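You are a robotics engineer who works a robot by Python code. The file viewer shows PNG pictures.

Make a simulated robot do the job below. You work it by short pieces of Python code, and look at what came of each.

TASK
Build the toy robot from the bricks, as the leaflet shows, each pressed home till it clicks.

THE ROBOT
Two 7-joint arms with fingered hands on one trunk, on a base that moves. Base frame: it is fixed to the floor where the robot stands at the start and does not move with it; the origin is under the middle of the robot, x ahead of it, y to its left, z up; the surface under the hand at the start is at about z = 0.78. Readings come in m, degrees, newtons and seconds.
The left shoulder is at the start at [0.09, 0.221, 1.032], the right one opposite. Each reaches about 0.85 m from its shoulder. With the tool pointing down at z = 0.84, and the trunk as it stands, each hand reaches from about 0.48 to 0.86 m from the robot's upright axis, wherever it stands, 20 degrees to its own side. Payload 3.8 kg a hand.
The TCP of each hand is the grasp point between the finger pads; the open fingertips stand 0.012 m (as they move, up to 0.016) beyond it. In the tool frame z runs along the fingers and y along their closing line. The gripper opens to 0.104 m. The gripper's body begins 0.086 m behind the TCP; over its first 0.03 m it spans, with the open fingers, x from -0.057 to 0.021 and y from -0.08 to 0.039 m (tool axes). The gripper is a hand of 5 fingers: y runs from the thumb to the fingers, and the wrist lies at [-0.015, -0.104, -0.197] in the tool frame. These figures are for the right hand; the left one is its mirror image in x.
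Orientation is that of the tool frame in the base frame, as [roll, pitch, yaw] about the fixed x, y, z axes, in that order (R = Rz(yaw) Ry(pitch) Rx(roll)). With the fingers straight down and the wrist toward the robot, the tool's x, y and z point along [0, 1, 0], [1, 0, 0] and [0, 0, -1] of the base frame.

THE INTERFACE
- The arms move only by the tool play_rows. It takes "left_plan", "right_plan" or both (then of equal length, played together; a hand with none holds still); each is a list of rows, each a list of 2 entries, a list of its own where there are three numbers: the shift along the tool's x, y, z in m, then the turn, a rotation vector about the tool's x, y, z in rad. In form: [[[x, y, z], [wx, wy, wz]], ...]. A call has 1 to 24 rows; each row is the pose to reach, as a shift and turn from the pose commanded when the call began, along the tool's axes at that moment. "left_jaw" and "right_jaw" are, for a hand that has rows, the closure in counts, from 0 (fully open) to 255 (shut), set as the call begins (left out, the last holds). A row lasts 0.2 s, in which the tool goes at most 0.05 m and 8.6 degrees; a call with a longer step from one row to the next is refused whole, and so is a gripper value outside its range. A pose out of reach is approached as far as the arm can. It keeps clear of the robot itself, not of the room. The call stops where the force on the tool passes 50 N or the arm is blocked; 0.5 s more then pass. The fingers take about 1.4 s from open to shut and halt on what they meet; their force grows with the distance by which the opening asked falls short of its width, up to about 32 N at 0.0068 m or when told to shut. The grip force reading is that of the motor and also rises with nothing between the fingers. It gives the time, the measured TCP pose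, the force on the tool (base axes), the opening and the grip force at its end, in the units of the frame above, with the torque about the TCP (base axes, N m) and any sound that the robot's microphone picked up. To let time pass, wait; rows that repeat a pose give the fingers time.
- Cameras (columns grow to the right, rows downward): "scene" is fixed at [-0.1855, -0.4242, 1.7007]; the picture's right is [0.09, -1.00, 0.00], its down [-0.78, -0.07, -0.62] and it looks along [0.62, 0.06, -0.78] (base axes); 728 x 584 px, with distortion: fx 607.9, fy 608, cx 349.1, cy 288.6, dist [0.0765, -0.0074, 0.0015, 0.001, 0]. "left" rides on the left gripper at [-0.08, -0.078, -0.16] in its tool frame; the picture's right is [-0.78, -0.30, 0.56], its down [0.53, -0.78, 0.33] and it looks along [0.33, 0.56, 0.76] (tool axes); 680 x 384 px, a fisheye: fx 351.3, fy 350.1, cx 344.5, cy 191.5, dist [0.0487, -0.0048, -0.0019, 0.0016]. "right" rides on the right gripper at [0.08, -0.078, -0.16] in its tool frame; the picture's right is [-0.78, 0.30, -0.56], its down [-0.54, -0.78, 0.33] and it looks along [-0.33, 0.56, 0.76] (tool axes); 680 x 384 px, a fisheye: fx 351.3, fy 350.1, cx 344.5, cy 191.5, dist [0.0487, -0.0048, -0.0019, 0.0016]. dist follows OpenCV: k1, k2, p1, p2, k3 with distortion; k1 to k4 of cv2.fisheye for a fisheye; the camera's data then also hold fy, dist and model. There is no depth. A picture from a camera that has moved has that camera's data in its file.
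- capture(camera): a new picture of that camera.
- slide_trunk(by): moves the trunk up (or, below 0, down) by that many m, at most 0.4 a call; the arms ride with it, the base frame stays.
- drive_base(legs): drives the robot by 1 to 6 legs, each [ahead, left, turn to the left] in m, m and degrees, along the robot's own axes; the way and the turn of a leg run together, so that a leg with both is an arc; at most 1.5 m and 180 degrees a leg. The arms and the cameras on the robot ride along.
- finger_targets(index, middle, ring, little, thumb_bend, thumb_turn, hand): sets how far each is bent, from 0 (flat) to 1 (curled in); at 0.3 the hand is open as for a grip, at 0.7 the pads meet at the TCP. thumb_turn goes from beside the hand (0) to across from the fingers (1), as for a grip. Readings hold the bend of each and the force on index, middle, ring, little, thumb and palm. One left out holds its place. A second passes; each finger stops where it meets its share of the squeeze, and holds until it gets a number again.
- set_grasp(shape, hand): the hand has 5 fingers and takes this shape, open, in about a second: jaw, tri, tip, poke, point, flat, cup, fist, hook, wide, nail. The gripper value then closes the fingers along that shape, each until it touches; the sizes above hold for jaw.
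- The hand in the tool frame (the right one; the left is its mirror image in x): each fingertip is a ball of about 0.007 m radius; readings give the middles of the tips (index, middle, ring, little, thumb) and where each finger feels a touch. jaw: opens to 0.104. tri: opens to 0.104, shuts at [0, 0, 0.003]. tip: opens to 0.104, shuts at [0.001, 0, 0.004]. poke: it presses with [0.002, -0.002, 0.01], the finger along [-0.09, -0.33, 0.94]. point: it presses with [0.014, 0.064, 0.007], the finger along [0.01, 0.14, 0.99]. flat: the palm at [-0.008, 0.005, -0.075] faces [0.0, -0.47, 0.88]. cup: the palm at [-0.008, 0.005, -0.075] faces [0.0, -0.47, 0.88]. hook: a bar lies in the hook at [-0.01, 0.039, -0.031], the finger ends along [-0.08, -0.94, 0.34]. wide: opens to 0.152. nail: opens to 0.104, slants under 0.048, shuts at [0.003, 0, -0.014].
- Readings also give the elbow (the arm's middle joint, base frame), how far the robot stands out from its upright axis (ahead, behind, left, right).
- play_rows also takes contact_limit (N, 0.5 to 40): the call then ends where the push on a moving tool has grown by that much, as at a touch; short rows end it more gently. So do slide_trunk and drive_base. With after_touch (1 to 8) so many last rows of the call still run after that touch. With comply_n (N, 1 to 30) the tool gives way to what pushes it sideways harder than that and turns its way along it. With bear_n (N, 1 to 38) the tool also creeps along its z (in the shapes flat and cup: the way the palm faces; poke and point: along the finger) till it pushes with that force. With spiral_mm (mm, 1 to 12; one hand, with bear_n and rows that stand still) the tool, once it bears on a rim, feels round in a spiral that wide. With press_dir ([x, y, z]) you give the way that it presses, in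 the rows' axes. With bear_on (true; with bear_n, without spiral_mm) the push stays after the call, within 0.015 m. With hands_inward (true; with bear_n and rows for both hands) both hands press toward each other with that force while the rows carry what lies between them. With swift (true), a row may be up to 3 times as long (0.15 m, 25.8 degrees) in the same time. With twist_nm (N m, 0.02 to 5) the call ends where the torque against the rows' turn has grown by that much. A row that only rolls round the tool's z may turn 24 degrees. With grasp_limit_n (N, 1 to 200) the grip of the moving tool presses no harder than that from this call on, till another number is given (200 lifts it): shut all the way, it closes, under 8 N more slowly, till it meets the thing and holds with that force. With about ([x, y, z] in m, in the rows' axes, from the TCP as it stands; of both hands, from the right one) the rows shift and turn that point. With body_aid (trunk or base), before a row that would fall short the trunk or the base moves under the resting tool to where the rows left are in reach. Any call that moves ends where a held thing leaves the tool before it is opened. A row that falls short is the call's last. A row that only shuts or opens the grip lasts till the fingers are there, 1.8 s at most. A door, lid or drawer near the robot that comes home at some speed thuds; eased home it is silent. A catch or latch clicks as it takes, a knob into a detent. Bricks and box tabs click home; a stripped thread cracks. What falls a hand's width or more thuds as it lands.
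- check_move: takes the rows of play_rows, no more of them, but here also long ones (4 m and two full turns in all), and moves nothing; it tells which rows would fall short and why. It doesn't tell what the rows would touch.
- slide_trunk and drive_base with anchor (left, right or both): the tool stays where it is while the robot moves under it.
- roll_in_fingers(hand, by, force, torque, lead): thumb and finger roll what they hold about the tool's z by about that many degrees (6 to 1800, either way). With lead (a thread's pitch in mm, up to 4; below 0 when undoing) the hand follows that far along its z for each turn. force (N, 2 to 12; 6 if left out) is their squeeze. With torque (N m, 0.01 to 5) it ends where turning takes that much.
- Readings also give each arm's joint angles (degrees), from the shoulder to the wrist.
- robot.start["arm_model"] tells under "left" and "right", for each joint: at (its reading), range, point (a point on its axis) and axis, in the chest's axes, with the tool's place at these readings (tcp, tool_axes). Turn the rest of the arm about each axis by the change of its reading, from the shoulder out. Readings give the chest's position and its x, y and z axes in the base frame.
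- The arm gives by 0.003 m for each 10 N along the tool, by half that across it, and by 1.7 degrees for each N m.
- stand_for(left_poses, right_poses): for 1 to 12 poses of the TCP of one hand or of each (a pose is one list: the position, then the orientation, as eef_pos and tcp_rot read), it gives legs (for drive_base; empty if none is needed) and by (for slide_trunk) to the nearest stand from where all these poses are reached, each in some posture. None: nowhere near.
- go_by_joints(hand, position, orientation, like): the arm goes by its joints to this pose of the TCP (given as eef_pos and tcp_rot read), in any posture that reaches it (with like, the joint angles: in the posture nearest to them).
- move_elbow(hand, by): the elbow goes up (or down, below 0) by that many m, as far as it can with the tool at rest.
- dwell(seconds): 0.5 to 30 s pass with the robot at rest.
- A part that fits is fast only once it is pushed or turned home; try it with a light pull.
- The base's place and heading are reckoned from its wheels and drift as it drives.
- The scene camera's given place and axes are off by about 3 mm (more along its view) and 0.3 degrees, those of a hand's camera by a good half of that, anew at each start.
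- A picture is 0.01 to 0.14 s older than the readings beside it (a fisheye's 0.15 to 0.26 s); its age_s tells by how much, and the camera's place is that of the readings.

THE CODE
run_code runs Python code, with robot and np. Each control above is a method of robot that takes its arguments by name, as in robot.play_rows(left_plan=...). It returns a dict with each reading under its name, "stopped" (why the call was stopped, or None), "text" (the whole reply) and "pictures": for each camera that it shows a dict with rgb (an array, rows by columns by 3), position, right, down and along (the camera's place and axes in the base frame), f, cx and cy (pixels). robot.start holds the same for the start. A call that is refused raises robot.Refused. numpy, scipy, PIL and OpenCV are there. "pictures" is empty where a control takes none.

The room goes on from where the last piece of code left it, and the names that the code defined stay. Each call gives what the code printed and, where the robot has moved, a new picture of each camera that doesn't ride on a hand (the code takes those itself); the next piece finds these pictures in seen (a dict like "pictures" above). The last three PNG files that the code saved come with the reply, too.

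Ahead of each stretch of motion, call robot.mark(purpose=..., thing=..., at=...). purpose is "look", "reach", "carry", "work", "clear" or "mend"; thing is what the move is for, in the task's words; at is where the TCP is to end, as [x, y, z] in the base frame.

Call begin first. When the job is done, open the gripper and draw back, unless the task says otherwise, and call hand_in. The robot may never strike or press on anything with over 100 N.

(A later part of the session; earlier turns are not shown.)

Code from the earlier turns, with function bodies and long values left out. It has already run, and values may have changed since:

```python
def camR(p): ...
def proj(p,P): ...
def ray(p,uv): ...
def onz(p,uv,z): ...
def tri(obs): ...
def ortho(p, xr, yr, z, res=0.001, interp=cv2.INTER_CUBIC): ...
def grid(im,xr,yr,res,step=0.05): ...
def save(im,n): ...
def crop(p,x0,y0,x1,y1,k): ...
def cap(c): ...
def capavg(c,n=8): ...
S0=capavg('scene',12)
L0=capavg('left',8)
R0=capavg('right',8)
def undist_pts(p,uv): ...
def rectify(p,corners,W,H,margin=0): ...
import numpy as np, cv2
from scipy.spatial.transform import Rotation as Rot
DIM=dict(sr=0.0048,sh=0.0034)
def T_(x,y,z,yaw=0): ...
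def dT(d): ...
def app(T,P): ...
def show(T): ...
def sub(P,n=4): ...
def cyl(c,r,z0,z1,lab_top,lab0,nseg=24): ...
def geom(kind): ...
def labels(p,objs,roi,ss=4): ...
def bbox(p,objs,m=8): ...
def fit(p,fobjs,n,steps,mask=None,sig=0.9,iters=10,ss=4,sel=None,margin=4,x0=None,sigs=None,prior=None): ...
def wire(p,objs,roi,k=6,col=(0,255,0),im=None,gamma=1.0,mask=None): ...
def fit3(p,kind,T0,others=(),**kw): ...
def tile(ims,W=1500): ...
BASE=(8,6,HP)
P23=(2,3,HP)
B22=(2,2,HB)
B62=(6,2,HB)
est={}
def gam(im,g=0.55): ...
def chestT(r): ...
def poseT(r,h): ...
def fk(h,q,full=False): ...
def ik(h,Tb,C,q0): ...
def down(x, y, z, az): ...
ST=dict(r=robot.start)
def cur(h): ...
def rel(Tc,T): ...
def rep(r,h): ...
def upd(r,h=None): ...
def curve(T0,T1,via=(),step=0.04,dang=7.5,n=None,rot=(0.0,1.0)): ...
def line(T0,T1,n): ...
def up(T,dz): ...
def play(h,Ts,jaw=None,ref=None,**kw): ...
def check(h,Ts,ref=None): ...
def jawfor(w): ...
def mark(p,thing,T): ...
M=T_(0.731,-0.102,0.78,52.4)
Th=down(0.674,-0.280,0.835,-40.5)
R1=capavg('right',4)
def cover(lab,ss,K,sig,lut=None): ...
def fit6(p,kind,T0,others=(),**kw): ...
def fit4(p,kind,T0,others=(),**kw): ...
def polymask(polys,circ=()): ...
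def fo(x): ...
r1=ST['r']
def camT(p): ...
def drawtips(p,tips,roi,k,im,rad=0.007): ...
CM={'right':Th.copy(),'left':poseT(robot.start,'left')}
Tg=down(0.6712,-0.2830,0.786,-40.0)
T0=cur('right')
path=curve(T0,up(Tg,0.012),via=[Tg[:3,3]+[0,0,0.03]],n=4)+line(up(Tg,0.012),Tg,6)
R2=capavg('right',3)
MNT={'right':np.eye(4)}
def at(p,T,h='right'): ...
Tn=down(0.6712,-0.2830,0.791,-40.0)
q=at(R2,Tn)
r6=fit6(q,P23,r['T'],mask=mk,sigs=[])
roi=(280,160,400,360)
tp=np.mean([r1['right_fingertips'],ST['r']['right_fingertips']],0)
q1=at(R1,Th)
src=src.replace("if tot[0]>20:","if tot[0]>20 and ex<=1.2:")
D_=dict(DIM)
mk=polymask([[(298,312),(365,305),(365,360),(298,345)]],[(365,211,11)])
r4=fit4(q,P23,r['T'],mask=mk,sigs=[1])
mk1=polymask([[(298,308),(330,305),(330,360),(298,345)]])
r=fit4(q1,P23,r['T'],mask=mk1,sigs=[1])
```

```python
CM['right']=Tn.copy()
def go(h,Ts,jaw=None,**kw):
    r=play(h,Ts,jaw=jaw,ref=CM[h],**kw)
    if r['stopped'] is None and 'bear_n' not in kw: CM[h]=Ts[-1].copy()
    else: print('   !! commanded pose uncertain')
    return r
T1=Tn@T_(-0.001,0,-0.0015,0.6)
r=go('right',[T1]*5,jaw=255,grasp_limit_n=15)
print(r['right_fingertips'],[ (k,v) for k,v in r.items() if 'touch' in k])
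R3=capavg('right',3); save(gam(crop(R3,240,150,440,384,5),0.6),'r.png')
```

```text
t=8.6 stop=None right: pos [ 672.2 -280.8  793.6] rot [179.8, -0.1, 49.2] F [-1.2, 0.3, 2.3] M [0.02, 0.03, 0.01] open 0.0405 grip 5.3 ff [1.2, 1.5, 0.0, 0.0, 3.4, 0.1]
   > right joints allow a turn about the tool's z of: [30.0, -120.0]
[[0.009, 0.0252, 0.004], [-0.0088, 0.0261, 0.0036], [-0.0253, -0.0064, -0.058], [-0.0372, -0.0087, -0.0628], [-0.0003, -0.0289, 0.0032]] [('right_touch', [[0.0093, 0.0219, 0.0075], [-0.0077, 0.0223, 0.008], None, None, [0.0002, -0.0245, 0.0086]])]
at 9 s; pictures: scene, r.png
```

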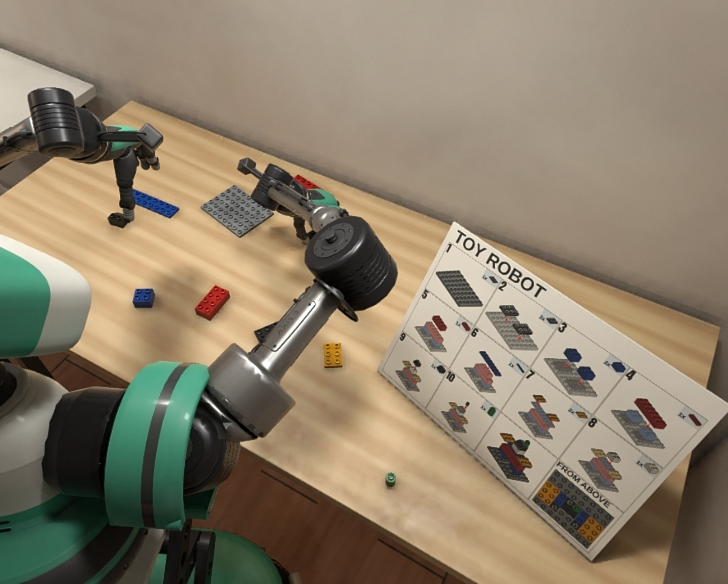

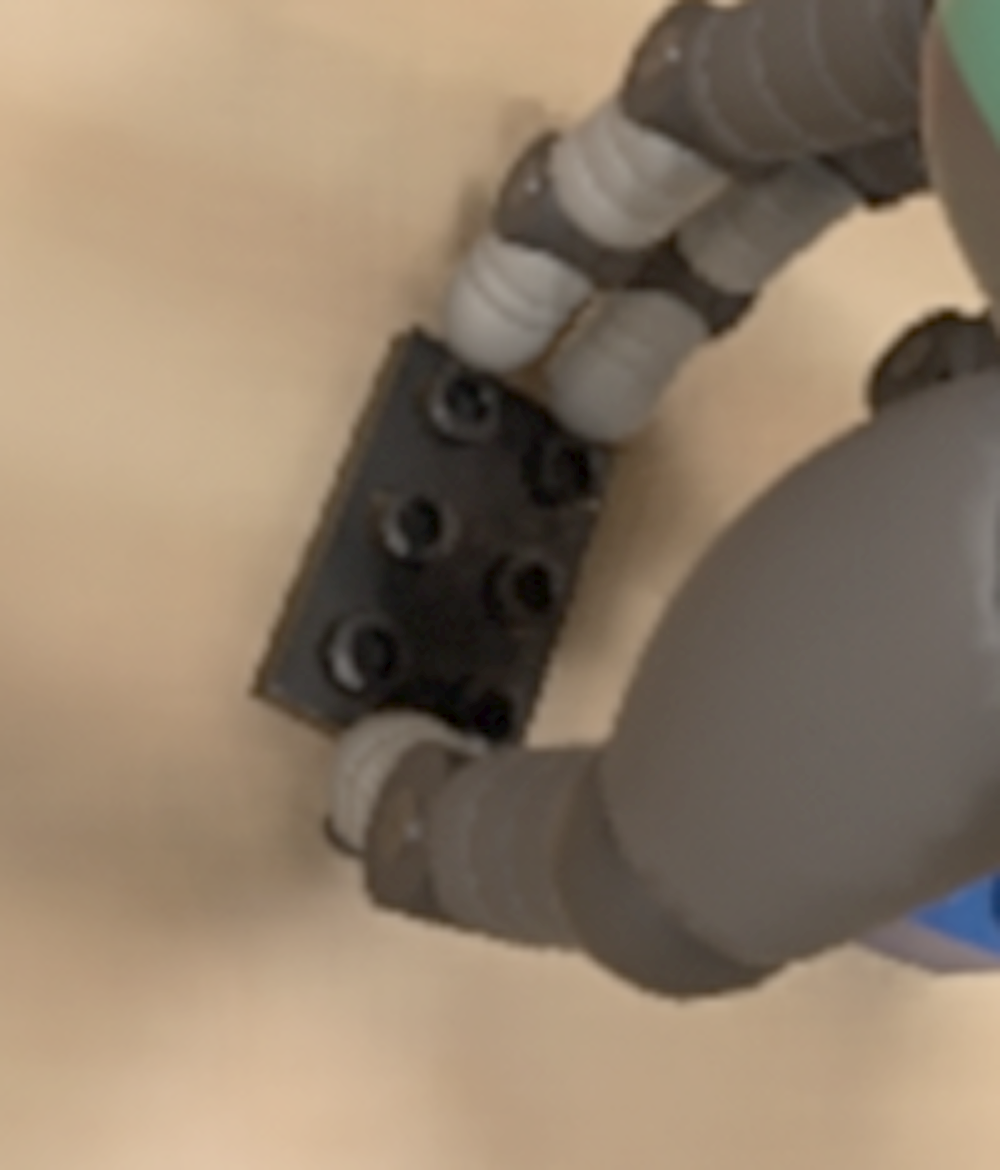

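```python
def fith(p,kind,T,mask=None):
    def f(x): return [((kind[0],kind[1],kind[2]+x[3]),T_(x[0],x[1],0)@T@T_(0,0,-x[3],np.degrees(x[2])))]
    s=0.4*np.linalg.norm(T[:3,3]-p['position'])/p['f']
    r=fit(p,f,4,[s,s,s/0.03,2*s],mask=mask,sigs=[1,1],iters=15); return r
ims=[]
for nm,p,kind,T in [('base S',S0,BASE,T_(0.7265,-0.098,0.78,52.3)),('base L',L0,BASE,T_(0.729,-0.101,0.78,52.3)),('base R',R0,BASE,T_(0.7333,-0.1042,0.78,52.4)),('blkB S',S0,P23,est['blackB','S']),('blkB L',L0,P23,est['blackB','L']),('blkB R',R0,P23,est['blackB','R']),('yel S',S0,P23,est['yelA','S']),('red',L0,B62,est['red6','L']),('red',R1,B62,T_(0.798,-0.2527,0.7785,54.7))]:
    r=fith(p,kind,T); print(nm,(kind[2]+r['x'][3])*1000,r['sd'][3]*1000,r['rms'])
q3=at(R3,CM['right'])
mk3=polymask([[(305,291),(335,291),(365,297),(365,360),(303,345)]],[(341,211,13),(361,226,13)])
r=fit3(q3,P23,T_(0.670,-0.2845,0.78,49.2),mask=mk3); print(show(r['T']),r['rms']); print('in tool',show(np.linalg.inv(CM['right'])@r['T']))
roi=(280,170,400,350)
save(drawtips(q3,app(CM['right'],ST['r']['right_fingertips']),roi,6,wire(q3,r['objs'],roi,6,gamma=0.55)),'a.png')
```

```text
base S 6.038685447857895 0.37785274643978073 12.38550967435094
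base L 8.008861611923093 0.22320269831113732 6.6026485678818405
base R 5.988041648384599 0.22996492209493163 5.44187383523098
blkB S 3.6321476969214572 0.6492377652090134 10.268188215228339
blkB L 4.461433506629189 0.21937472637939018 6.265241304989562
blkB R 2.7027684620167745 0.3923531261081862 6.75176884622021
yel S 5.7426407217619975 0.7619710833431103 12.030491711789224
red 18.645312588906062 0.13212956281936045 4.677199743553934
red 18.42218644225522 0.049442923917348516 4.730340668548837
pos [ 669.23 -283.88  780.  ] rpy [ 0.    0.   49.69] 5.4189360634723105
in tool pos [-0.95 -0.93 12.5 ] rpy [180.     0.    -0.29]
at 9 s; pictures: a.png
```

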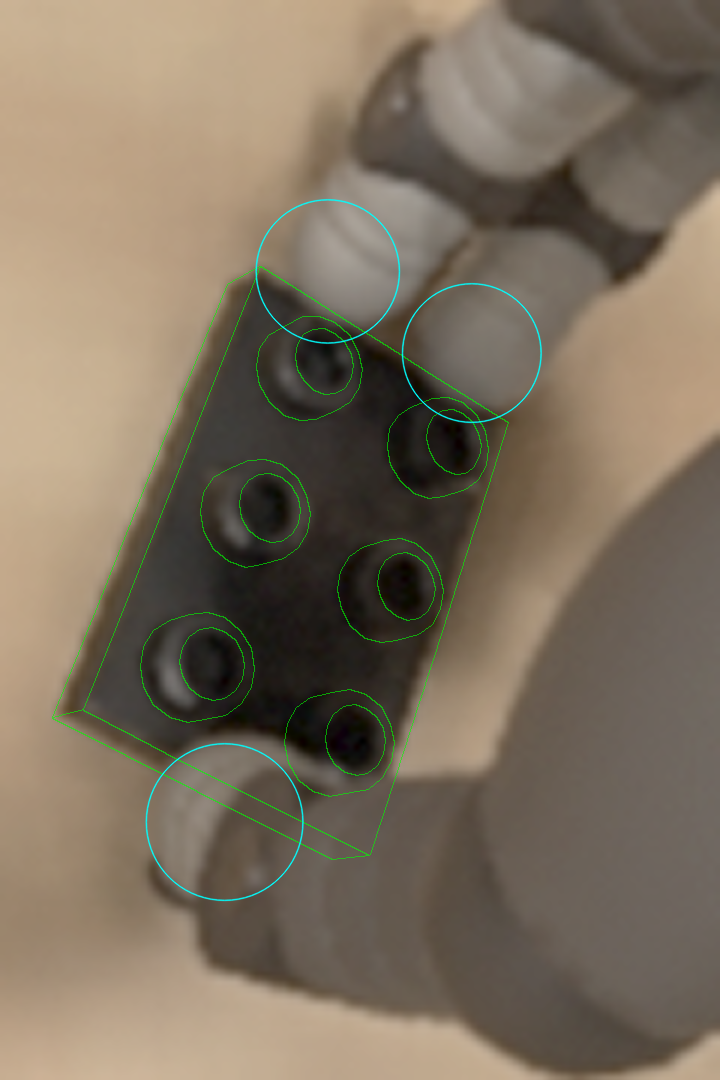

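```python
robot.mark(purpose='mend',thing='black 2x3 plate (first foot)',at=[0.671,-0.283,0.790])
T1=CM['right']
r=go('right',[T1,T1@T_(0,0,0.001),T1@T_(0,0,0.002),T1@T_(0,0,0.0025),T1@T_(0,0,0.0025),T1@T_(0,0,0.0025)],jaw=jawfor(0.055),bear_n=3)
print(r['right_fingertips'],r.get('right_touch'))
r=go('right',[T1]*3,jaw=255,bear_n=3,grasp_limit_n=15)
print(r['right_fingertips'],r.get('right_touch'))
R4=capavg('right',3); save(gam(crop(R4,240,150,440,384,4),0.6),'r.png')
```

```text
t=10.9 stop=None right: pos [ 671.8 -281.1  792.7] rot [179.8, -0.1, 49.2] F [-0.6, 1.0, 4.0] M [-0.09, -0.01, -0.01] open 0.0546 grip 0.1 ff [0.0, 2.9, 0.0, 0.0, 0.4, 0.0]
   > right joints allow a turn about the tool's z of: [30.0, -120.0]
   !! commanded pose uncertain
[[0.0088, 0.0337, 0.0034], [-0.0084, 0.0353, 0.0041], [-0.0245, -0.0071, -0.0546], [-0.0372, -0.0079, -0.0627], [-0.0004, -0.0355, 0.003]] [None, [-0.0124, 0.0345, 0.0114], None, None, [0.0045, -0.0402, 0.0119]]
t=12.0 stop=None right: pos [ 671.7 -281.   792.9] rot [179.8, -0.1, 49.2] F [-0.3, 0.2, 3.2] M [0.04, 0.03, 0.03] open 0.0424 grip 4.7 ff [1.9, 1.9, 0.0, 0.1, 4.8, 0.1]
   > right joints allow a turn about the tool's z of: [30.0, -120.0]
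   !! commanded pose uncertain
[[0.0092, 0.0264, 0.004], [-0.0091, 0.0274, 0.0039], [-0.0256, -0.0076, -0.0569], [-0.0362, -0.0085, -0.0628], [0.0002, -0.0311, 0.0032]] [[0.0088, 0.0212, 0.006], [-0.0089, 0.022, 0.0056], None, None, [-0.0001, -0.0271, 0.0068]]
at 12 s; pictures: scene, r.png
```

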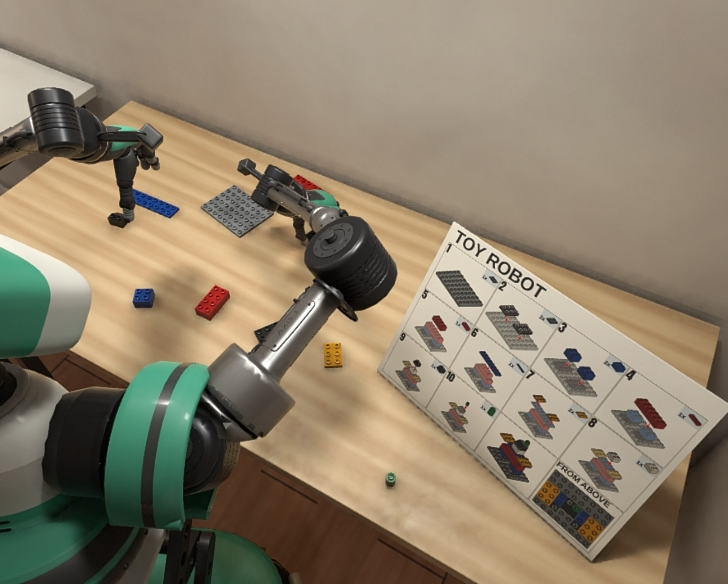

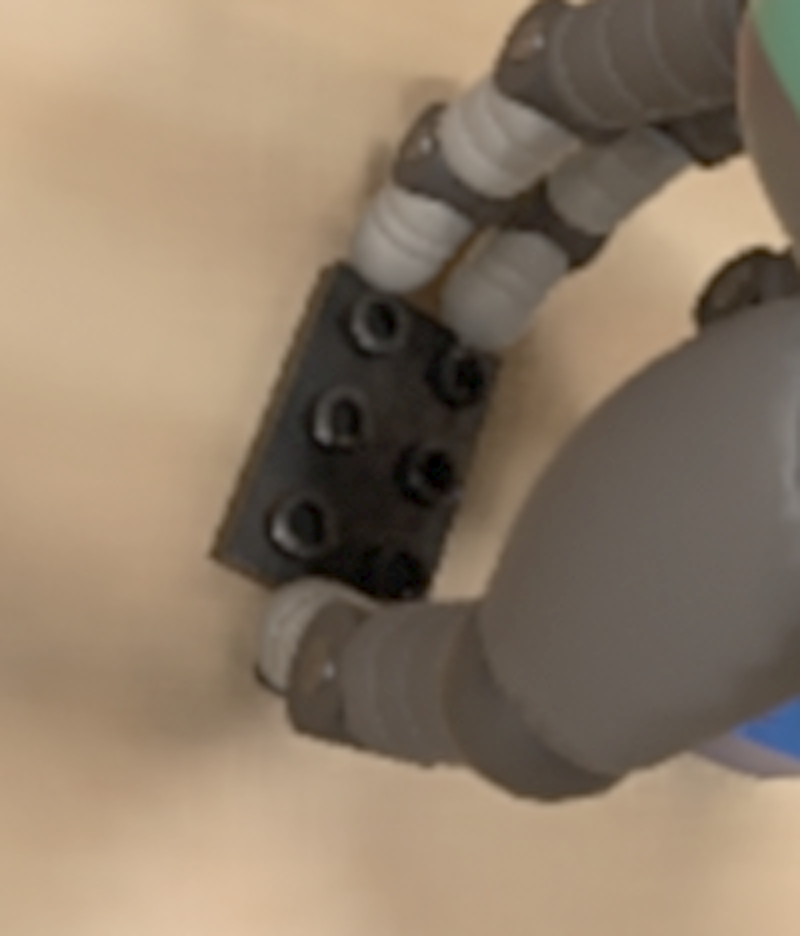

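```python
CM['right']=down(0.6712,-0.2830,0.7917,-40.6)@T_(-0.001,0,0)
mark('carry','black 2x3 plate (first foot)',T_(0,0,0.03)@M@T_(-0.032,-0.008,0))
T1=CM['right']
r=go('right',[up(T1,0.003),up(T1,0.008),up(T1,0.016)])
print(r['right_fingertips'],r.get('right_touch'))
R5=capavg('right',3); save(tile([gam(crop(R4,270,170,420,350,4),0.6),gam(crop(R5,270,170,420,350,4),0.6)]),'r.png')
```

```text
t=13.4 stop=stopped in row 3 (right hand): the held thing left the tool; the commanded pose is now the measured one right: pos [ 673.4 -282.2  806.4] rot [179.8, -0.1, 49.2] F [-0.8, -0.5, 0.4] M [0.03, 0.05, 0.0] open 0.0201 grip 0.0 ff [0.0, 0.0, 0.1, 0.0, 0.0, 0.0]
   > right joints allow a turn about the tool's z of: [30.0, -120.0]
   > stopped in row 3 (right hand): the held thing left the tool; the commanded pose is now the measured one
   !! commanded pose uncertain
[[0.0079, 0.0149, 0.0038], [-0.0085, 0.0167, 0.0049], [-0.0247, -0.0068, -0.0547], [-0.0358, -0.0072, -0.0618], [-0.0002, -0.0189, 0.0026]] None
at 14 s; pictures: scene, r.png
```

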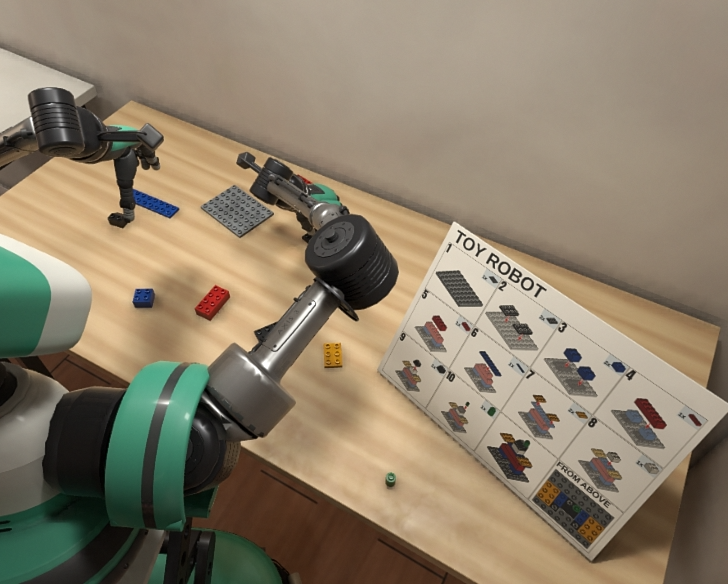

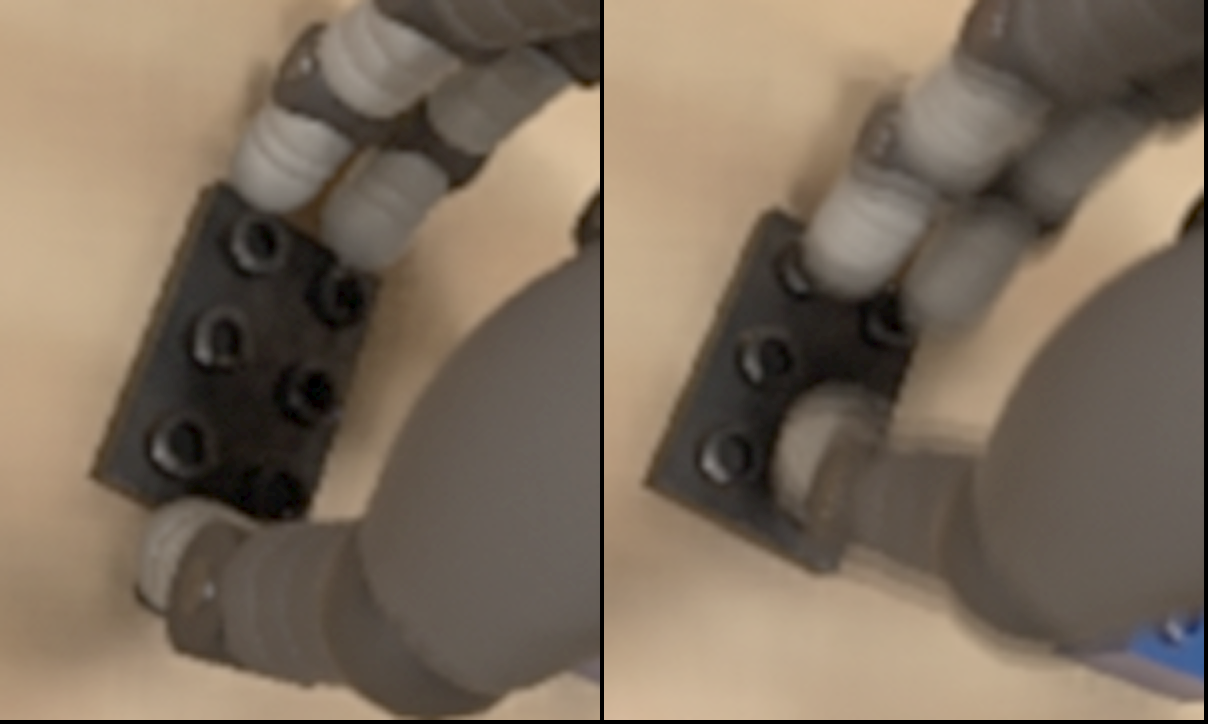

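```python
CM['right']=down(0.6712,-0.2830,0.8055,-40.6)@T_(-0.001,0,0)
Th2=down(0.6695,-0.284,0.832,49.5)
mark('mend','black 2x3 plate (first foot)',Th2)
path=curve(CM['right'],Th2,via=[(0.6705,-0.284,0.835)],rot=(0.05,1))
check('right',path,CM['right'])
r=go('right',path)
upd(robot.set_grasp(shape='nail',hand='right'),'right')
T1=up(CM['right'],-0.012)
r=go('right',curve(CM['right'],T1,n=5),jaw=jawfor(0.042))
print(r['right_fingertips'],r['right_joint angles'],r['right_elbow'])
R6=capavg('right',3); save(crop(R6,0,0,680,384,2),'r.png')
```

```text
16 rows: every row is in reach
right fingertips at the last pose, as now bent (base frame): [[0.671, -0.27, 0.829], [0.684, -0.281, 0.83], [0.685, -0.304, 0.889], [0.693, -0.312, 0.896], [0.663, -0.291, 0.831]]
t=17.6 stop=None right: pos [ 671.1 -282.1  832.9] rot [179.9, 0.1, 139.3] F [-0.1, 0.2, 0.5] M [0.01, 0.02, 0.02] open 0.0 grip 14.9 ff [0.1, 0.1, 0.0, 0.0, 0.1, 0.0]
   > right joints allow a turn about the tool's z of: [120.0, -30.0]
t=18.5 stop=None right: pos [ 671.1 -282.   832.9] rot [-180.0, 0.1, 139.3] F [0.6, 0.1, -0.4] M [-0.02, 0.0, -0.01] open 0.0984 grip 0.0 ff [0.0, 0.0, 0.1, 0.1, 0.1, 0.0]
t=20.0 stop=None right: pos [ 672.  -281.9  820.1] rot [-180.0, 0.1, 139.3] F [-0.7, -0.6, -0.2] M [0.01, -0.01, -0.02] open 0.0423 grip 0.1 ff [0.0, 0.0, 0.0, 0.1, 0.1, 0.1]
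   > right joints allow a turn about the tool's z of: [120.0, -30.0]
[[0.0014, 0.0279, -0.0139], [-0.0095, -0.0035, -0.0464], [-0.0247, -0.0066, -0.0544], [-0.0366, -0.0079, -0.0609], [0.0011, -0.0294, -0.0152]] [-59.5, 130.1, 63.2, 68.7, 130.4, -49.9, -45.8] [0.2926, -0.427, 1.0723]
at 20 s; pictures: scene, r.png
```

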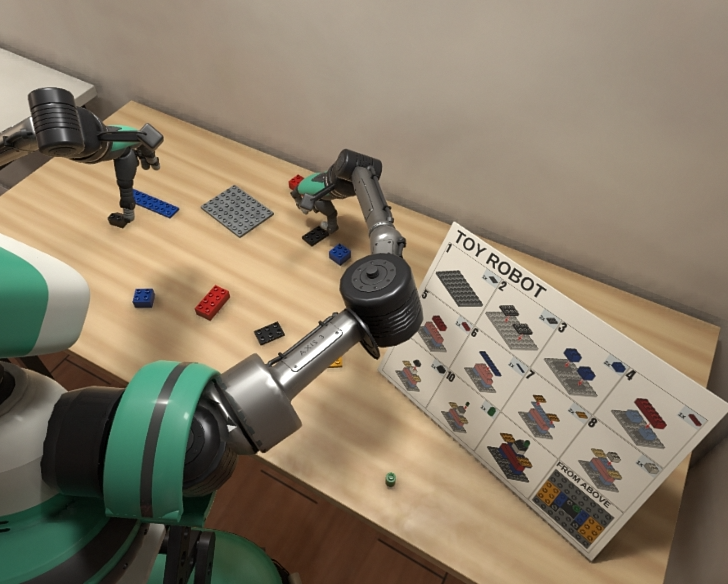

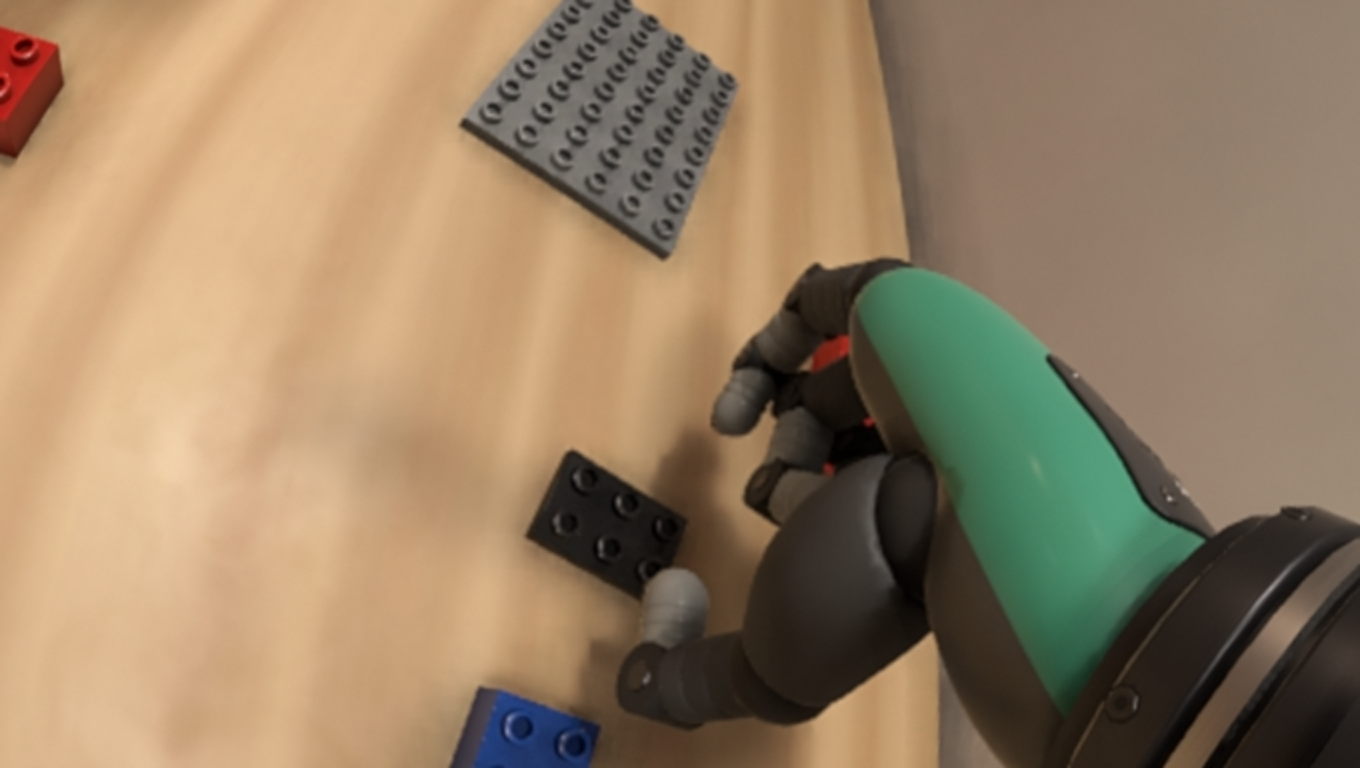

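```python
def lin(p,g=2.2):
    q=dict(p); q['f32']=255*(p['f32']/255.)**g; return q
for g in (1,1.5,2.2):
    for nm,p,kind,T in [('blkB L',L0,P23,est['blackB','L']),('blkB R',R0,P23,est['blackB','R']),('red',R1,B62,T_(0.798,-0.2527,0.7785,54.7))]:
        r=fith(lin(p,g),kind,T); print(g,nm,round((kind[2]+r['x'][3])*1000,2),round(r['rms'],2),end=' | ')
    print()
q=at(R6,CM['right'])
mk=polymask([[(320,300),(355,300),(355,350),(320,350)]],[(338,301,18)])
ims=[]
for g in (1,2.2):
    r=fit3(lin(q,g),P23,T_(0.670,-0.283,0.78,49.5),mask=mk); print(show(r['T']),r['rms']); print('in tool',show(np.linalg.inv(CM['right'])@r['T'])); Tk=r['T']
    r4=fit4(lin(q,g),P23,r['T'],mask=mk,sigs=[1]); print(show(r4['T']),r4['rms'],r4['sd']); 
    ims.append(wire(q,r['objs'],r['roi'],6,gamma=0.55))
    r=fit3(lin(q,g),BASE,T_(0.728,-0.104,0.78,52.4)); print('base',show(r['T']),r['rms']); r=fit6(lin(q,g),BASE,r['T'],sigs=[1]); print('base',show(r['T']),r['rms'])
r=fit3(q,B22,T_(0.619,-0.338,0.78,52)); print('blue',show(r['T']),r['rms']); ims.append(wire(q,r['objs'],r['roi'],4))
roi=(300,170,400,370); ims.append(drawtips(q,app(CM['right'],ST['r']['right_fingertips']),roi,3,crop(q,*roi,3)))
save(tile(ims),'a.png')
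```

```text
1 blkB L 4.46 6.27 | 1 blkB R 2.7 6.75 | 1 red 18.42 4.73 | 
1.5 blkB L 5.32 4.99 | 1.5 blkB R 5.04 6.36 | 1.5 red 18.65 4.28 | 
2.2 blkB L 6.04 4.2 | 2.2 blkB R 5.7 6.52 | 2.2 red 18.63 3.81 | 
pos [ 669.84 -281.34  780.  ] rpy [ 0.    0.   49.02] 6.226393836687829
in tool pos [ 1.47  2.24 40.  ] rpy [180.     0.    90.48]
pos [ 671.56 -281.03  776.87] rpy [ 0.    0.   48.99] 6.024114933830413 [0.     0.     0.001  0.0002]
base pos [ 726.44 -104.95  780.  ] rpy [ 0.    0.   52.61] 6.682152967869411
base pos [ 726.95 -104.31  779.42] rpy [ 0.2  -0.24 52.67] 6.6028902795902455
pos [ 670.   -281.22  780.  ] rpy [ 0.    0.   49.32] 3.50718339883751
in tool pos [ 1.43  2.44 40.  ] rpy [180.     0.    90.18]
pos [ 670.62 -281.06  778.78] rpy [ 0.    0.   49.18] 3.3942306896568057 [0.     0.     0.0012 0.0004]
base pos [ 726.43 -104.99  780.  ] rpy [ 0.    0.   52.61] 4.878333646153481
base pos [ 726.88 -104.4   779.47] rpy [ 0.23 -0.22 52.7 ] 4.853337970789864
blue pos [ 618.71 -338.27  780.  ] rpy [ 0.    0.   52.94] 6.888839014245706
at 20 s; pictures: a.png
```

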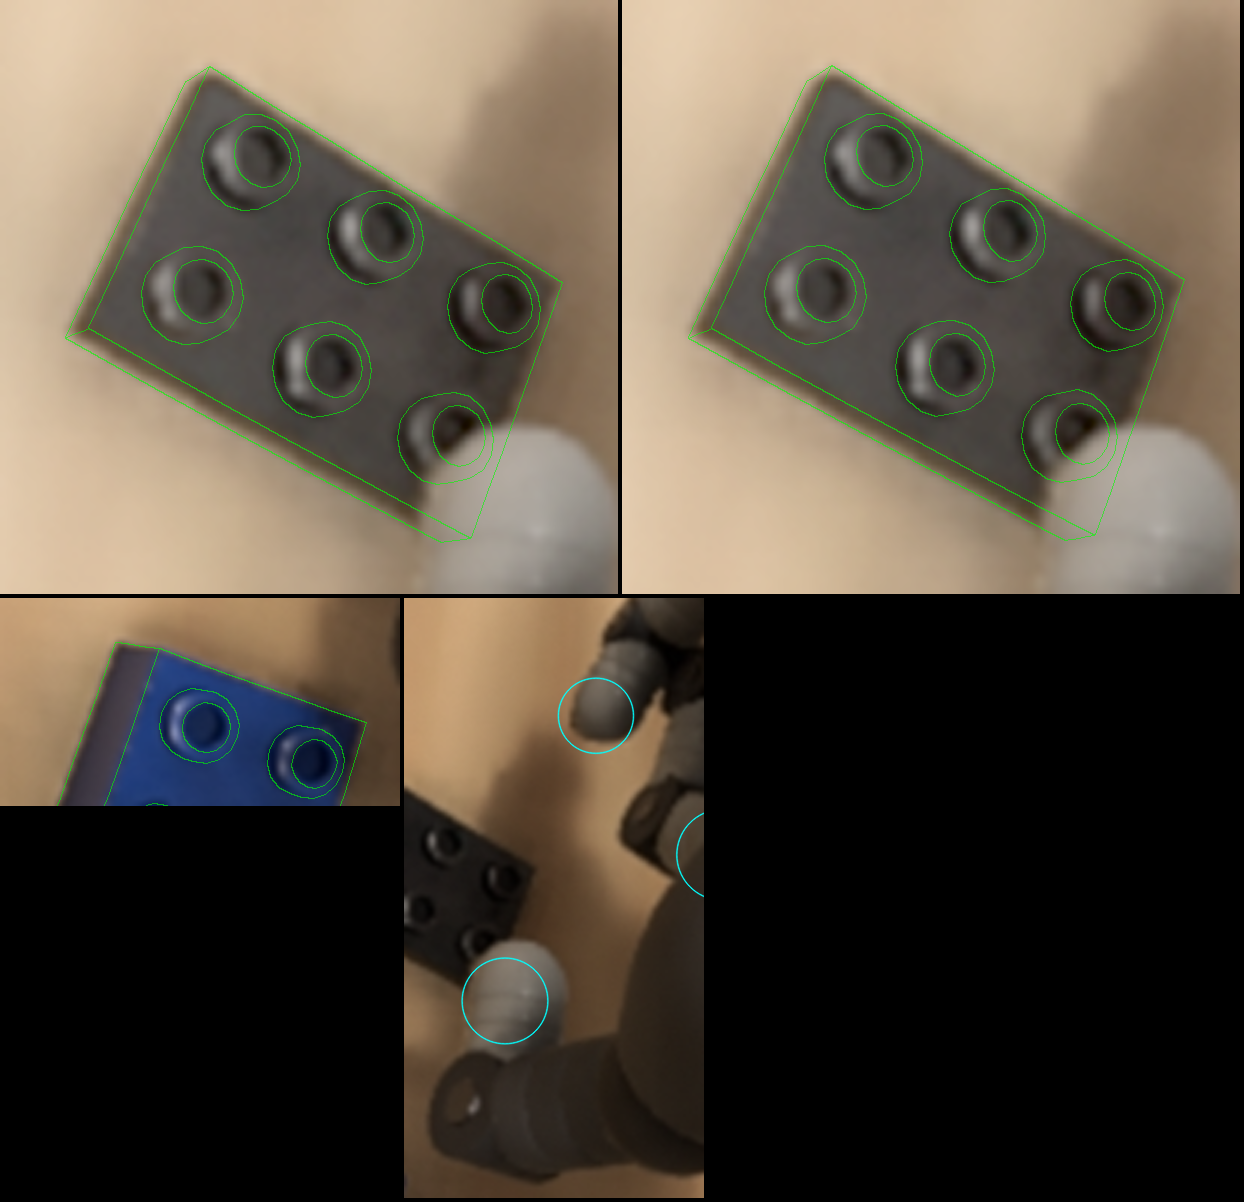

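```python
_at=at
def at(p,T,h='right'): return lin(_at(p,T,h))
T0=CM['right']; Tg=T0@T_(-0.0072,0.0016,0.0,0.2); Tg[2,3]=0.779
mark('reach','black 2x3 plate (first foot)',up(Tg,-0.005))
r=go('right',curve(T0,Tg,via=[Tg[:3,3]+[0,0,0.03]],n=5))
r=go('right',[up(Tg,-0.0015),up(Tg,-0.003),up(Tg,-0.003),up(Tg,-0.003),up(Tg,-0.003)],bear_n=3)
print(r['right_fingertips'],r.get('right_touch'))
R7=capavg('right',2); save(gam(crop(R7,270,150,440,384,4),0.6),'r.png')
```

```text
t=21.6 stop=None right: pos [ 676.9 -284.8  779.5] rot [-180.0, 0.1, 139.3] F [0.1, -0.5, 0.3] M [0.01, -0.02, -0.04] open 0.0422 grip 0.2 ff [0.0, 0.0, 0.1, 0.0, 0.0, 0.0]
   > right joints allow a turn about the tool's z of: [30.0, -20.0]
t=22.8 stop=None right: pos [ 678.9 -285.3  773.3] rot [179.8, 0.2, 139.2] F [0.4, -0.7, 3.1] M [0.05, -0.01, -0.03] open 0.0424 grip 0.1 ff [2.4, 0.0, 0.0, 0.0, 0.4, 0.1]
   > right joints allow a turn about the tool's z of: [30.0, -20.0]
   !! commanded pose uncertain
[[0.0014, 0.0279, -0.0139], [-0.0095, -0.0035, -0.0464], [-0.0247, -0.0066, -0.0544], [-0.0366, -0.0079, -0.0609], [0.0011, -0.0294, -0.0152]] [[0.0059, 0.0246, -0.0068], None, None, None, [-0.0028, -0.0229, -0.0072]]
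at 23 s; pictures: scene, r.png
```

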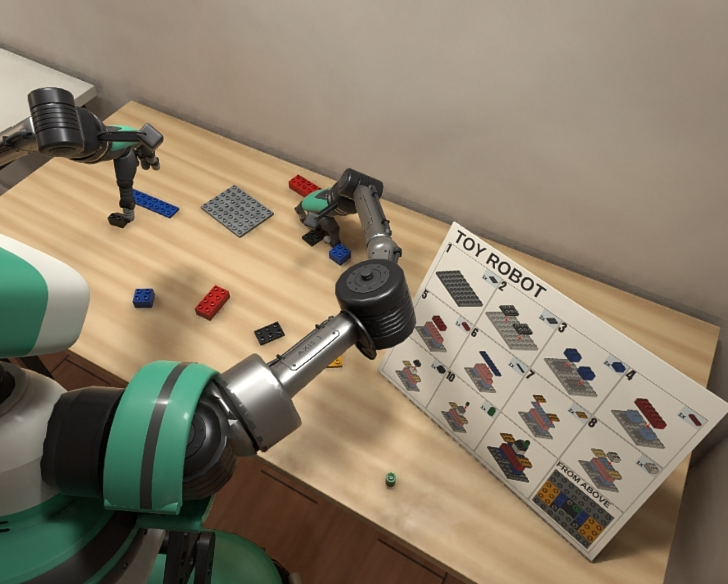

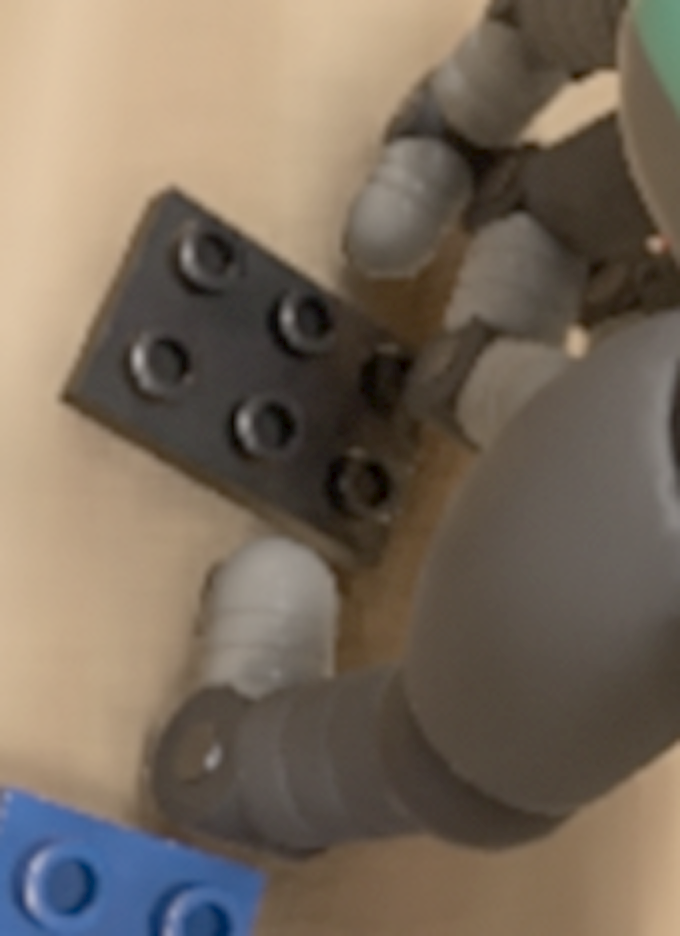

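```python
CM['right']=Tg.copy(); CM['right'][2,3]=0.773
T1=CM['right']
r=go('right',[T1]*2,jaw=255,bear_n=3,grasp_limit_n=6)
print(r['right_fingertips'],r.get('right_touch'))
R8=capavg('right',2); save(gam(crop(R8,270,150,440,384,4),0.6),'r.png')
```

```text
t=23.7 stop=None right: pos [ 678.5 -285.   773.2] rot [179.8, 0.2, 139.2] F [-0.4, 0.2, 4.1] M [0.05, 0.03, -0.04] open 0.0288 grip 6.5 ff [3.7, 0.0, 0.0, 0.0, 2.2, 0.0]
   > right joints allow a turn about the tool's z of: [30.0, -20.0]
   !! commanded pose uncertain
[[0.0021, 0.0204, -0.0145], [-0.0095, -0.0035, -0.0464], [-0.0247, -0.0066, -0.0544], [-0.0366, -0.0079, -0.0609], [0.0021, -0.0235, -0.0157]] [[0.0039, 0.015, -0.01], None, None, None, [0.0027, -0.0175, -0.0116]]
at 24 s; pictures: scene, r.png
```

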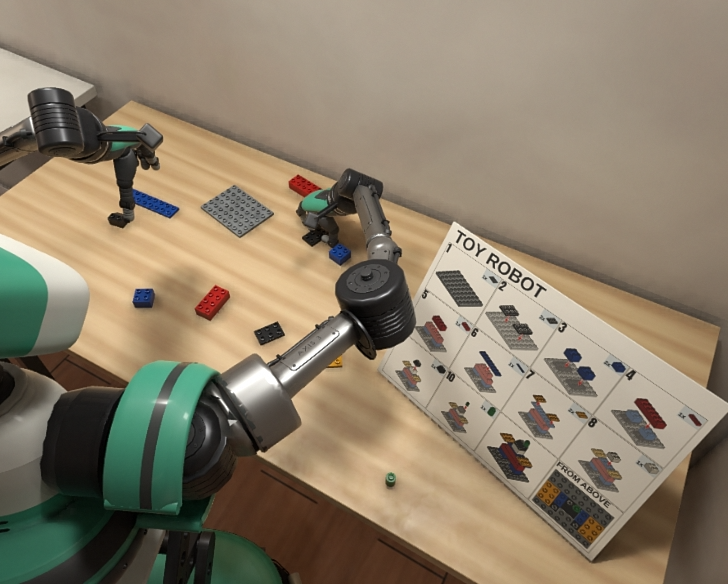

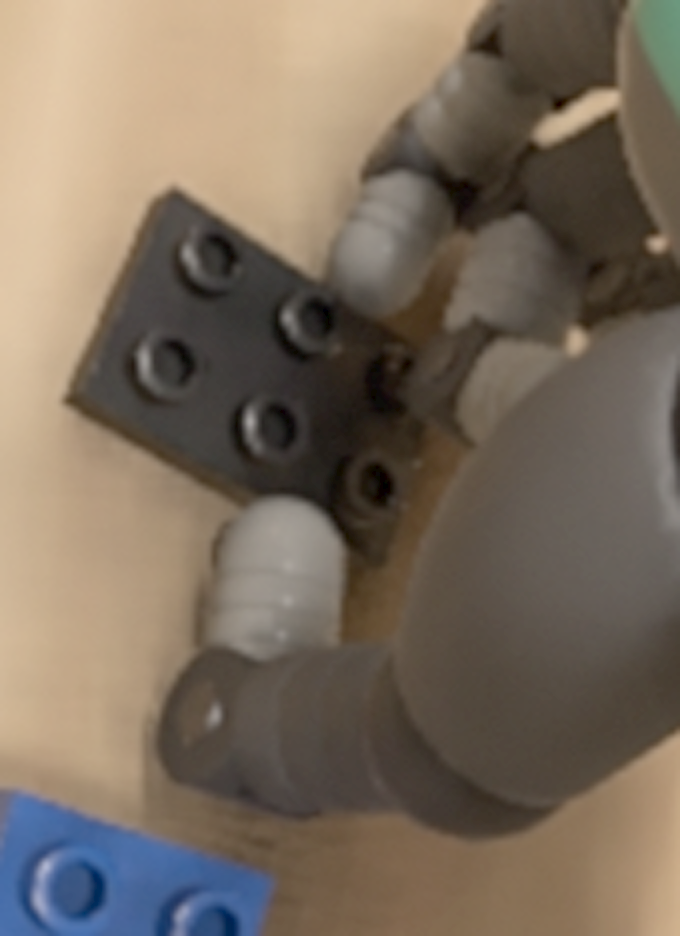

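```python
mark('carry','black 2x3 plate (first foot)',T_(0,0,0.03)@M@T_(-0.032,-0.008,0))
T1=CM['right']; Tpick=T1.copy()
r=go('right',[up(T1,0.003),up(T1,0.009),up(T1,0.017),up(T1,0.025)])
print(r['right_fingertips'],r.get('right_touch'))
R9=capavg('right',3); save(tile([gam(crop(R8,270,170,420,350,4),0.6),gam(crop(R9,270,170,420,350,4),0.6)]),'r.png')
```

```text
t=25.0 stop=None right: pos [ 676.8 -285.8  796.7] rot [-180.0, 0.2, 139.3] F [-0.7, -0.4, -0.6] M [0.0, -0.01, -0.03] open 0.0262 grip 6.2 ff [5.4, 0.1, 0.1, 0.1, 5.4, 0.0]
   > right joints allow a turn about the tool's z of: [40.0, -30.0]
[[0.0028, 0.0203, -0.014], [-0.0089, -0.0036, -0.0579], [-0.0252, -0.0059, -0.0637], [-0.0358, -0.0054, -0.069], [0.0024, -0.0219, -0.0143]] [[0.0007, 0.0151, -0.0097], None, None, None, [-0.0004, -0.0159, -0.0096]]
at 25 s; pictures: scene, r.png
```

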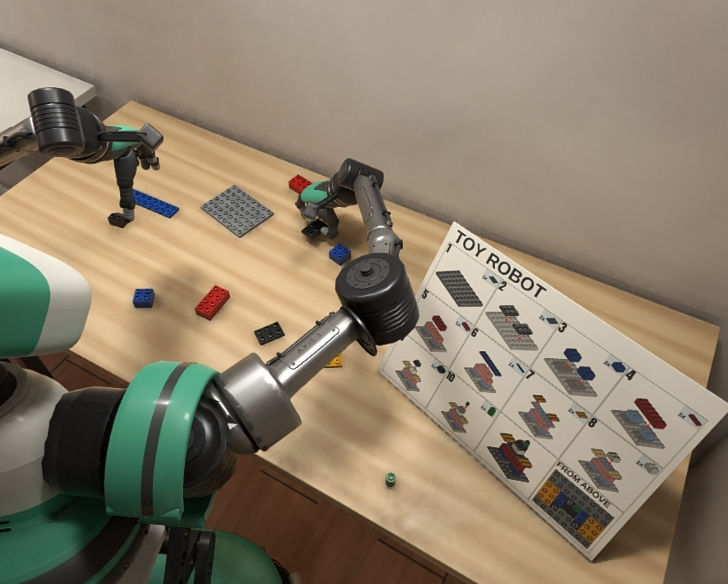

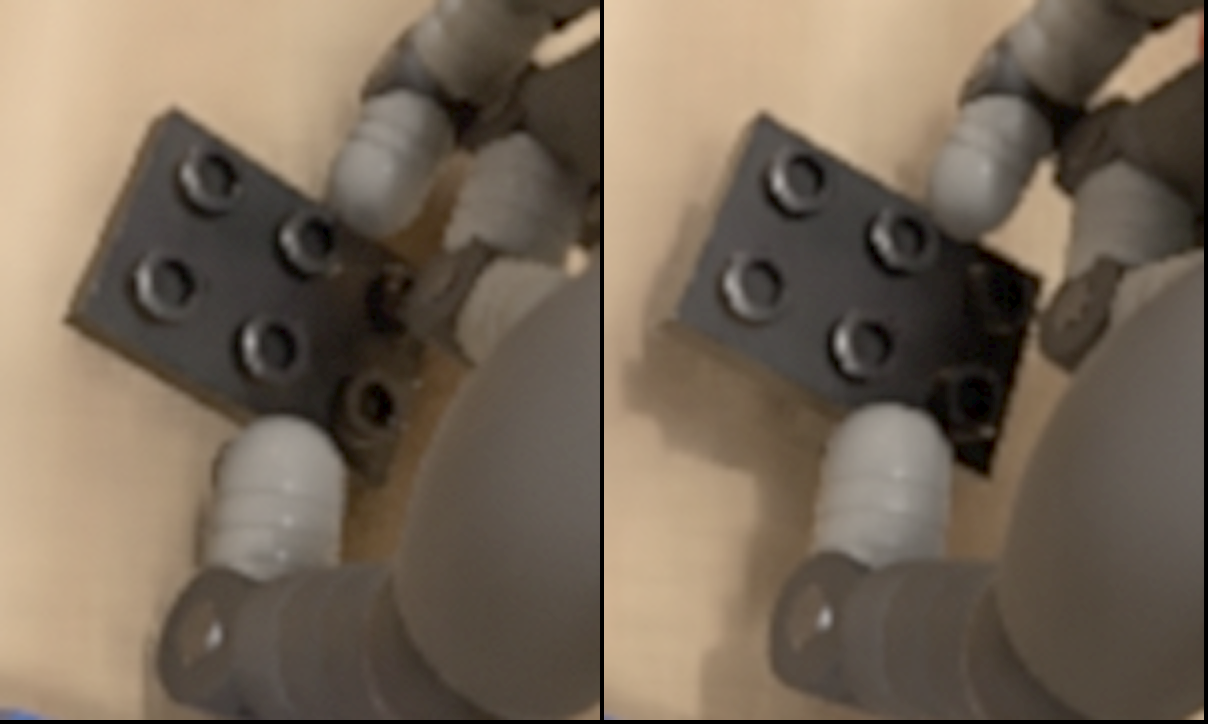

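```python
def inv(T): return np.linalg.inv(T)
FL=np.diag([1.,-1,-1,1])
def showg(G):  # brick pose in a tool frame turned z-up for reading tilts
    e=Rot.from_matrix((FL@G)[:3,:3]).as_euler('zxy',degrees=True)
    return f"in tool {np.round(G[:3,3]*1000,2)} yaw {e[0]:.2f} tilt about tool x {e[1]:.2f}, about tool y {-e[2]:.2f}"
q8=at(R8,Tpick); mk8=polymask([[(322,290),(358,290),(358,350),(320,350)],[(368,238),(400,230),(400,270),(372,262)]],[(341,290,17),(366,216,15)])
r=fit3(q8,P23,T_(0.670,-0.281,0.78,49.3),mask=mk8); print(show(r['T']),r['rms'],showg(inv(Tpick)@r['T'])); G0=inv(Tpick)@r['T']
r6=fit6(q8,P23,r['T'],mask=mk8,sigs=[1]); print(show(r6['T']),r6['rms'],r6['sd'],showg(inv(Tpick)@r6['T']))
ims=[wire(q8,r6['objs'],r6['roi'],6,gamma=0.55,mask=mk8)]
q9=at(R9,CM['right']); mk9=polymask([[(322,288),(358,288),(358,350),(320,350)]],[(340,287,17),(365,216,15),(391,248,12)])
for dz in (0,0.003):
    r6=fit6(q9,P23,CM['right']@T_(0,0,dz)@G0,mask=mk9,iters=20); print(show(r6['T']),r6['rms'],r6['sd'],showg(inv(CM['right'])@r6['T']))
ims.append(wire(q9,r6['objs'],r6['roi'],6,gamma=0.55,mask=mk9)); G=inv(CM['right'])@r6['T']
save(tile(ims),'a.png')
```

```text
pos [ 671.1  -281.37  780.  ] rpy [ 0.    0.   49.75] 2.984744408327524 in tool [ 7.69  1.41 -7.  ] yaw -89.55 tilt about tool x 0.00, about tool y -0.00
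pos [ 671.46 -281.21  779.55] rpy [ 0.12 -0.53 49.95] 3.018552636843611 [0.     0.     0.0002 0.0039 0.0037 0.0017] in tool [ 7.53  1.77 -6.55] yaw -89.35 tilt about tool x -0.53, about tool y 0.12
pos [ 651.46 -284.73  830.01] rpy [ 13.49 -33.47  51.78] 5.320242717560487 [0.     0.     0.0002 0.0045 0.0055 0.0014] in tool [ 20.39 -13.95 -32.01] yaw -78.43 tilt about tool x -31.72, about tool y 17.54
pos [ 651.31 -284.73  830.31] rpy [ 13.9  -32.84  51.99] 5.270820036371837 [0.0001 0.     0.0003 0.0043 0.0054 0.0013] in tool [ 20.51 -14.05 -32.31] yaw -78.17 tilt about tool x -30.97, about tool y 17.99
at 25 s; pictures: a.png
```

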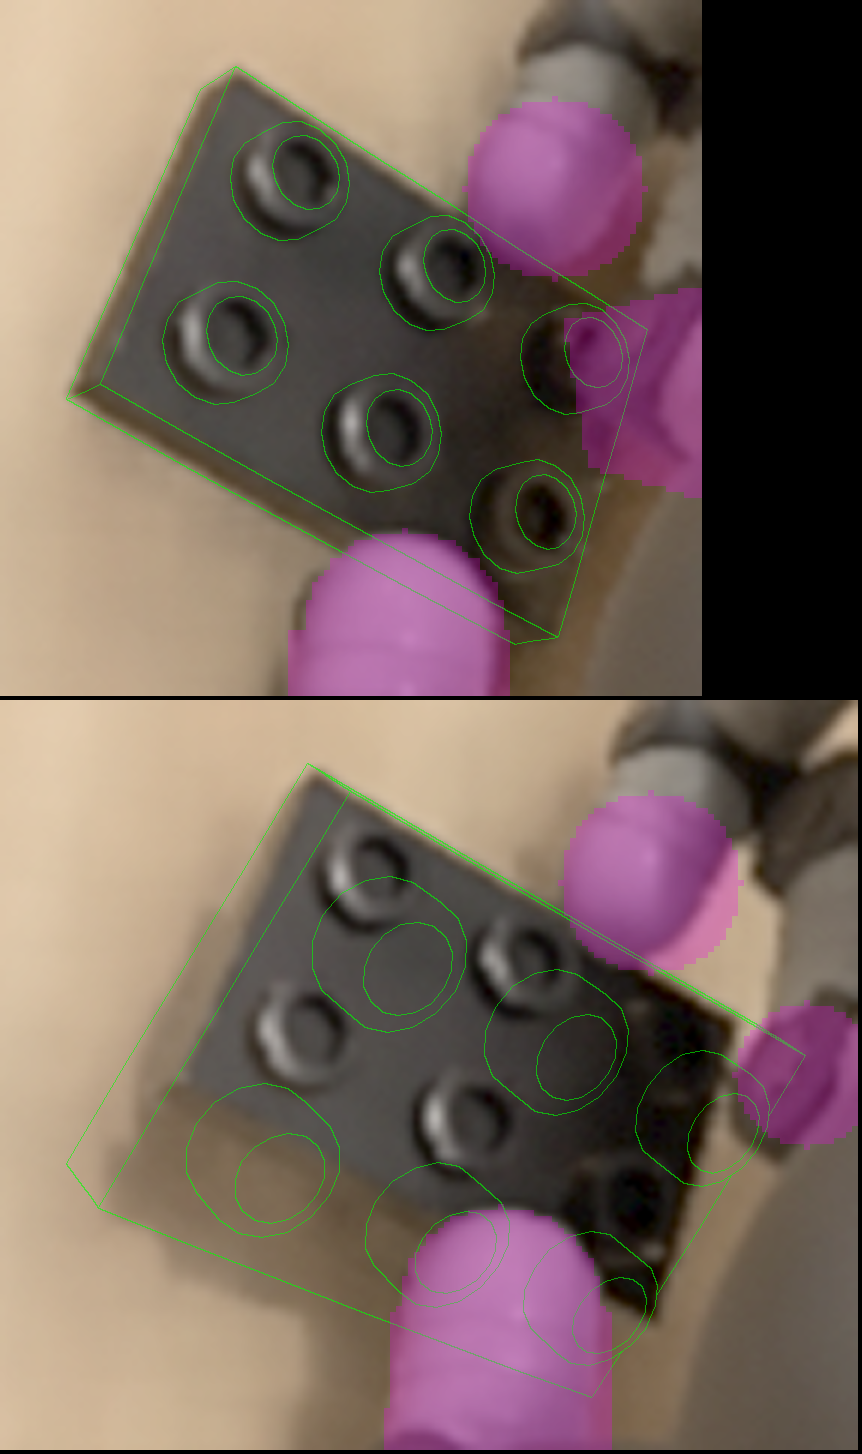

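```python
ims=[]
for g in (2.2,1.5,1.0):
  for dz in (0,0.003):
    r6=fit6(lin(_at(R9,CM['right']),g),P23,CM['right']@T_(0.0016-dz*0.45,-0.0008+dz*0.45,dz)@G0,mask=mk9,iters=30,sigs=[1.2,1.2,1.2,0.8],smin=10,margin=3); print(g,round(r6['rms'],2),r6['it'],showg(inv(CM['right'])@r6['T']))
  ims.append(wire(q9,r6['objs'],r6['roi'],6,gamma=0.55))
save(tile(ims),'a.png')
```

```text
2.2 4.35 33 in tool [ 7.9   1.45 -5.87] yaw -89.62 tilt about tool x 0.23, about tool y -4.48
2.2 4.3 33 in tool [ 7.98  1.37 -6.  ] yaw -89.54 tilt about tool x 0.20, about tool y -4.32
1.5 6.21 12 in tool [ 7.8   1.6  -5.31] yaw -89.42 tilt about tool x 0.47, about tool y -3.78
1.5 6.23 33 in tool [ 7.81  1.6  -5.3 ] yaw -89.53 tilt about tool x 0.57, about tool y -3.91
1.0 8.68 33 in tool [ 7.58  2.   -4.54] yaw -89.44 tilt about tool x 0.58, about tool y -3.49
1.0 8.73 17 in tool [ 7.66  1.91 -4.66] yaw -89.42 tilt about tool x 0.55, about tool y -3.40
at 25 s; pictures: a.png
```

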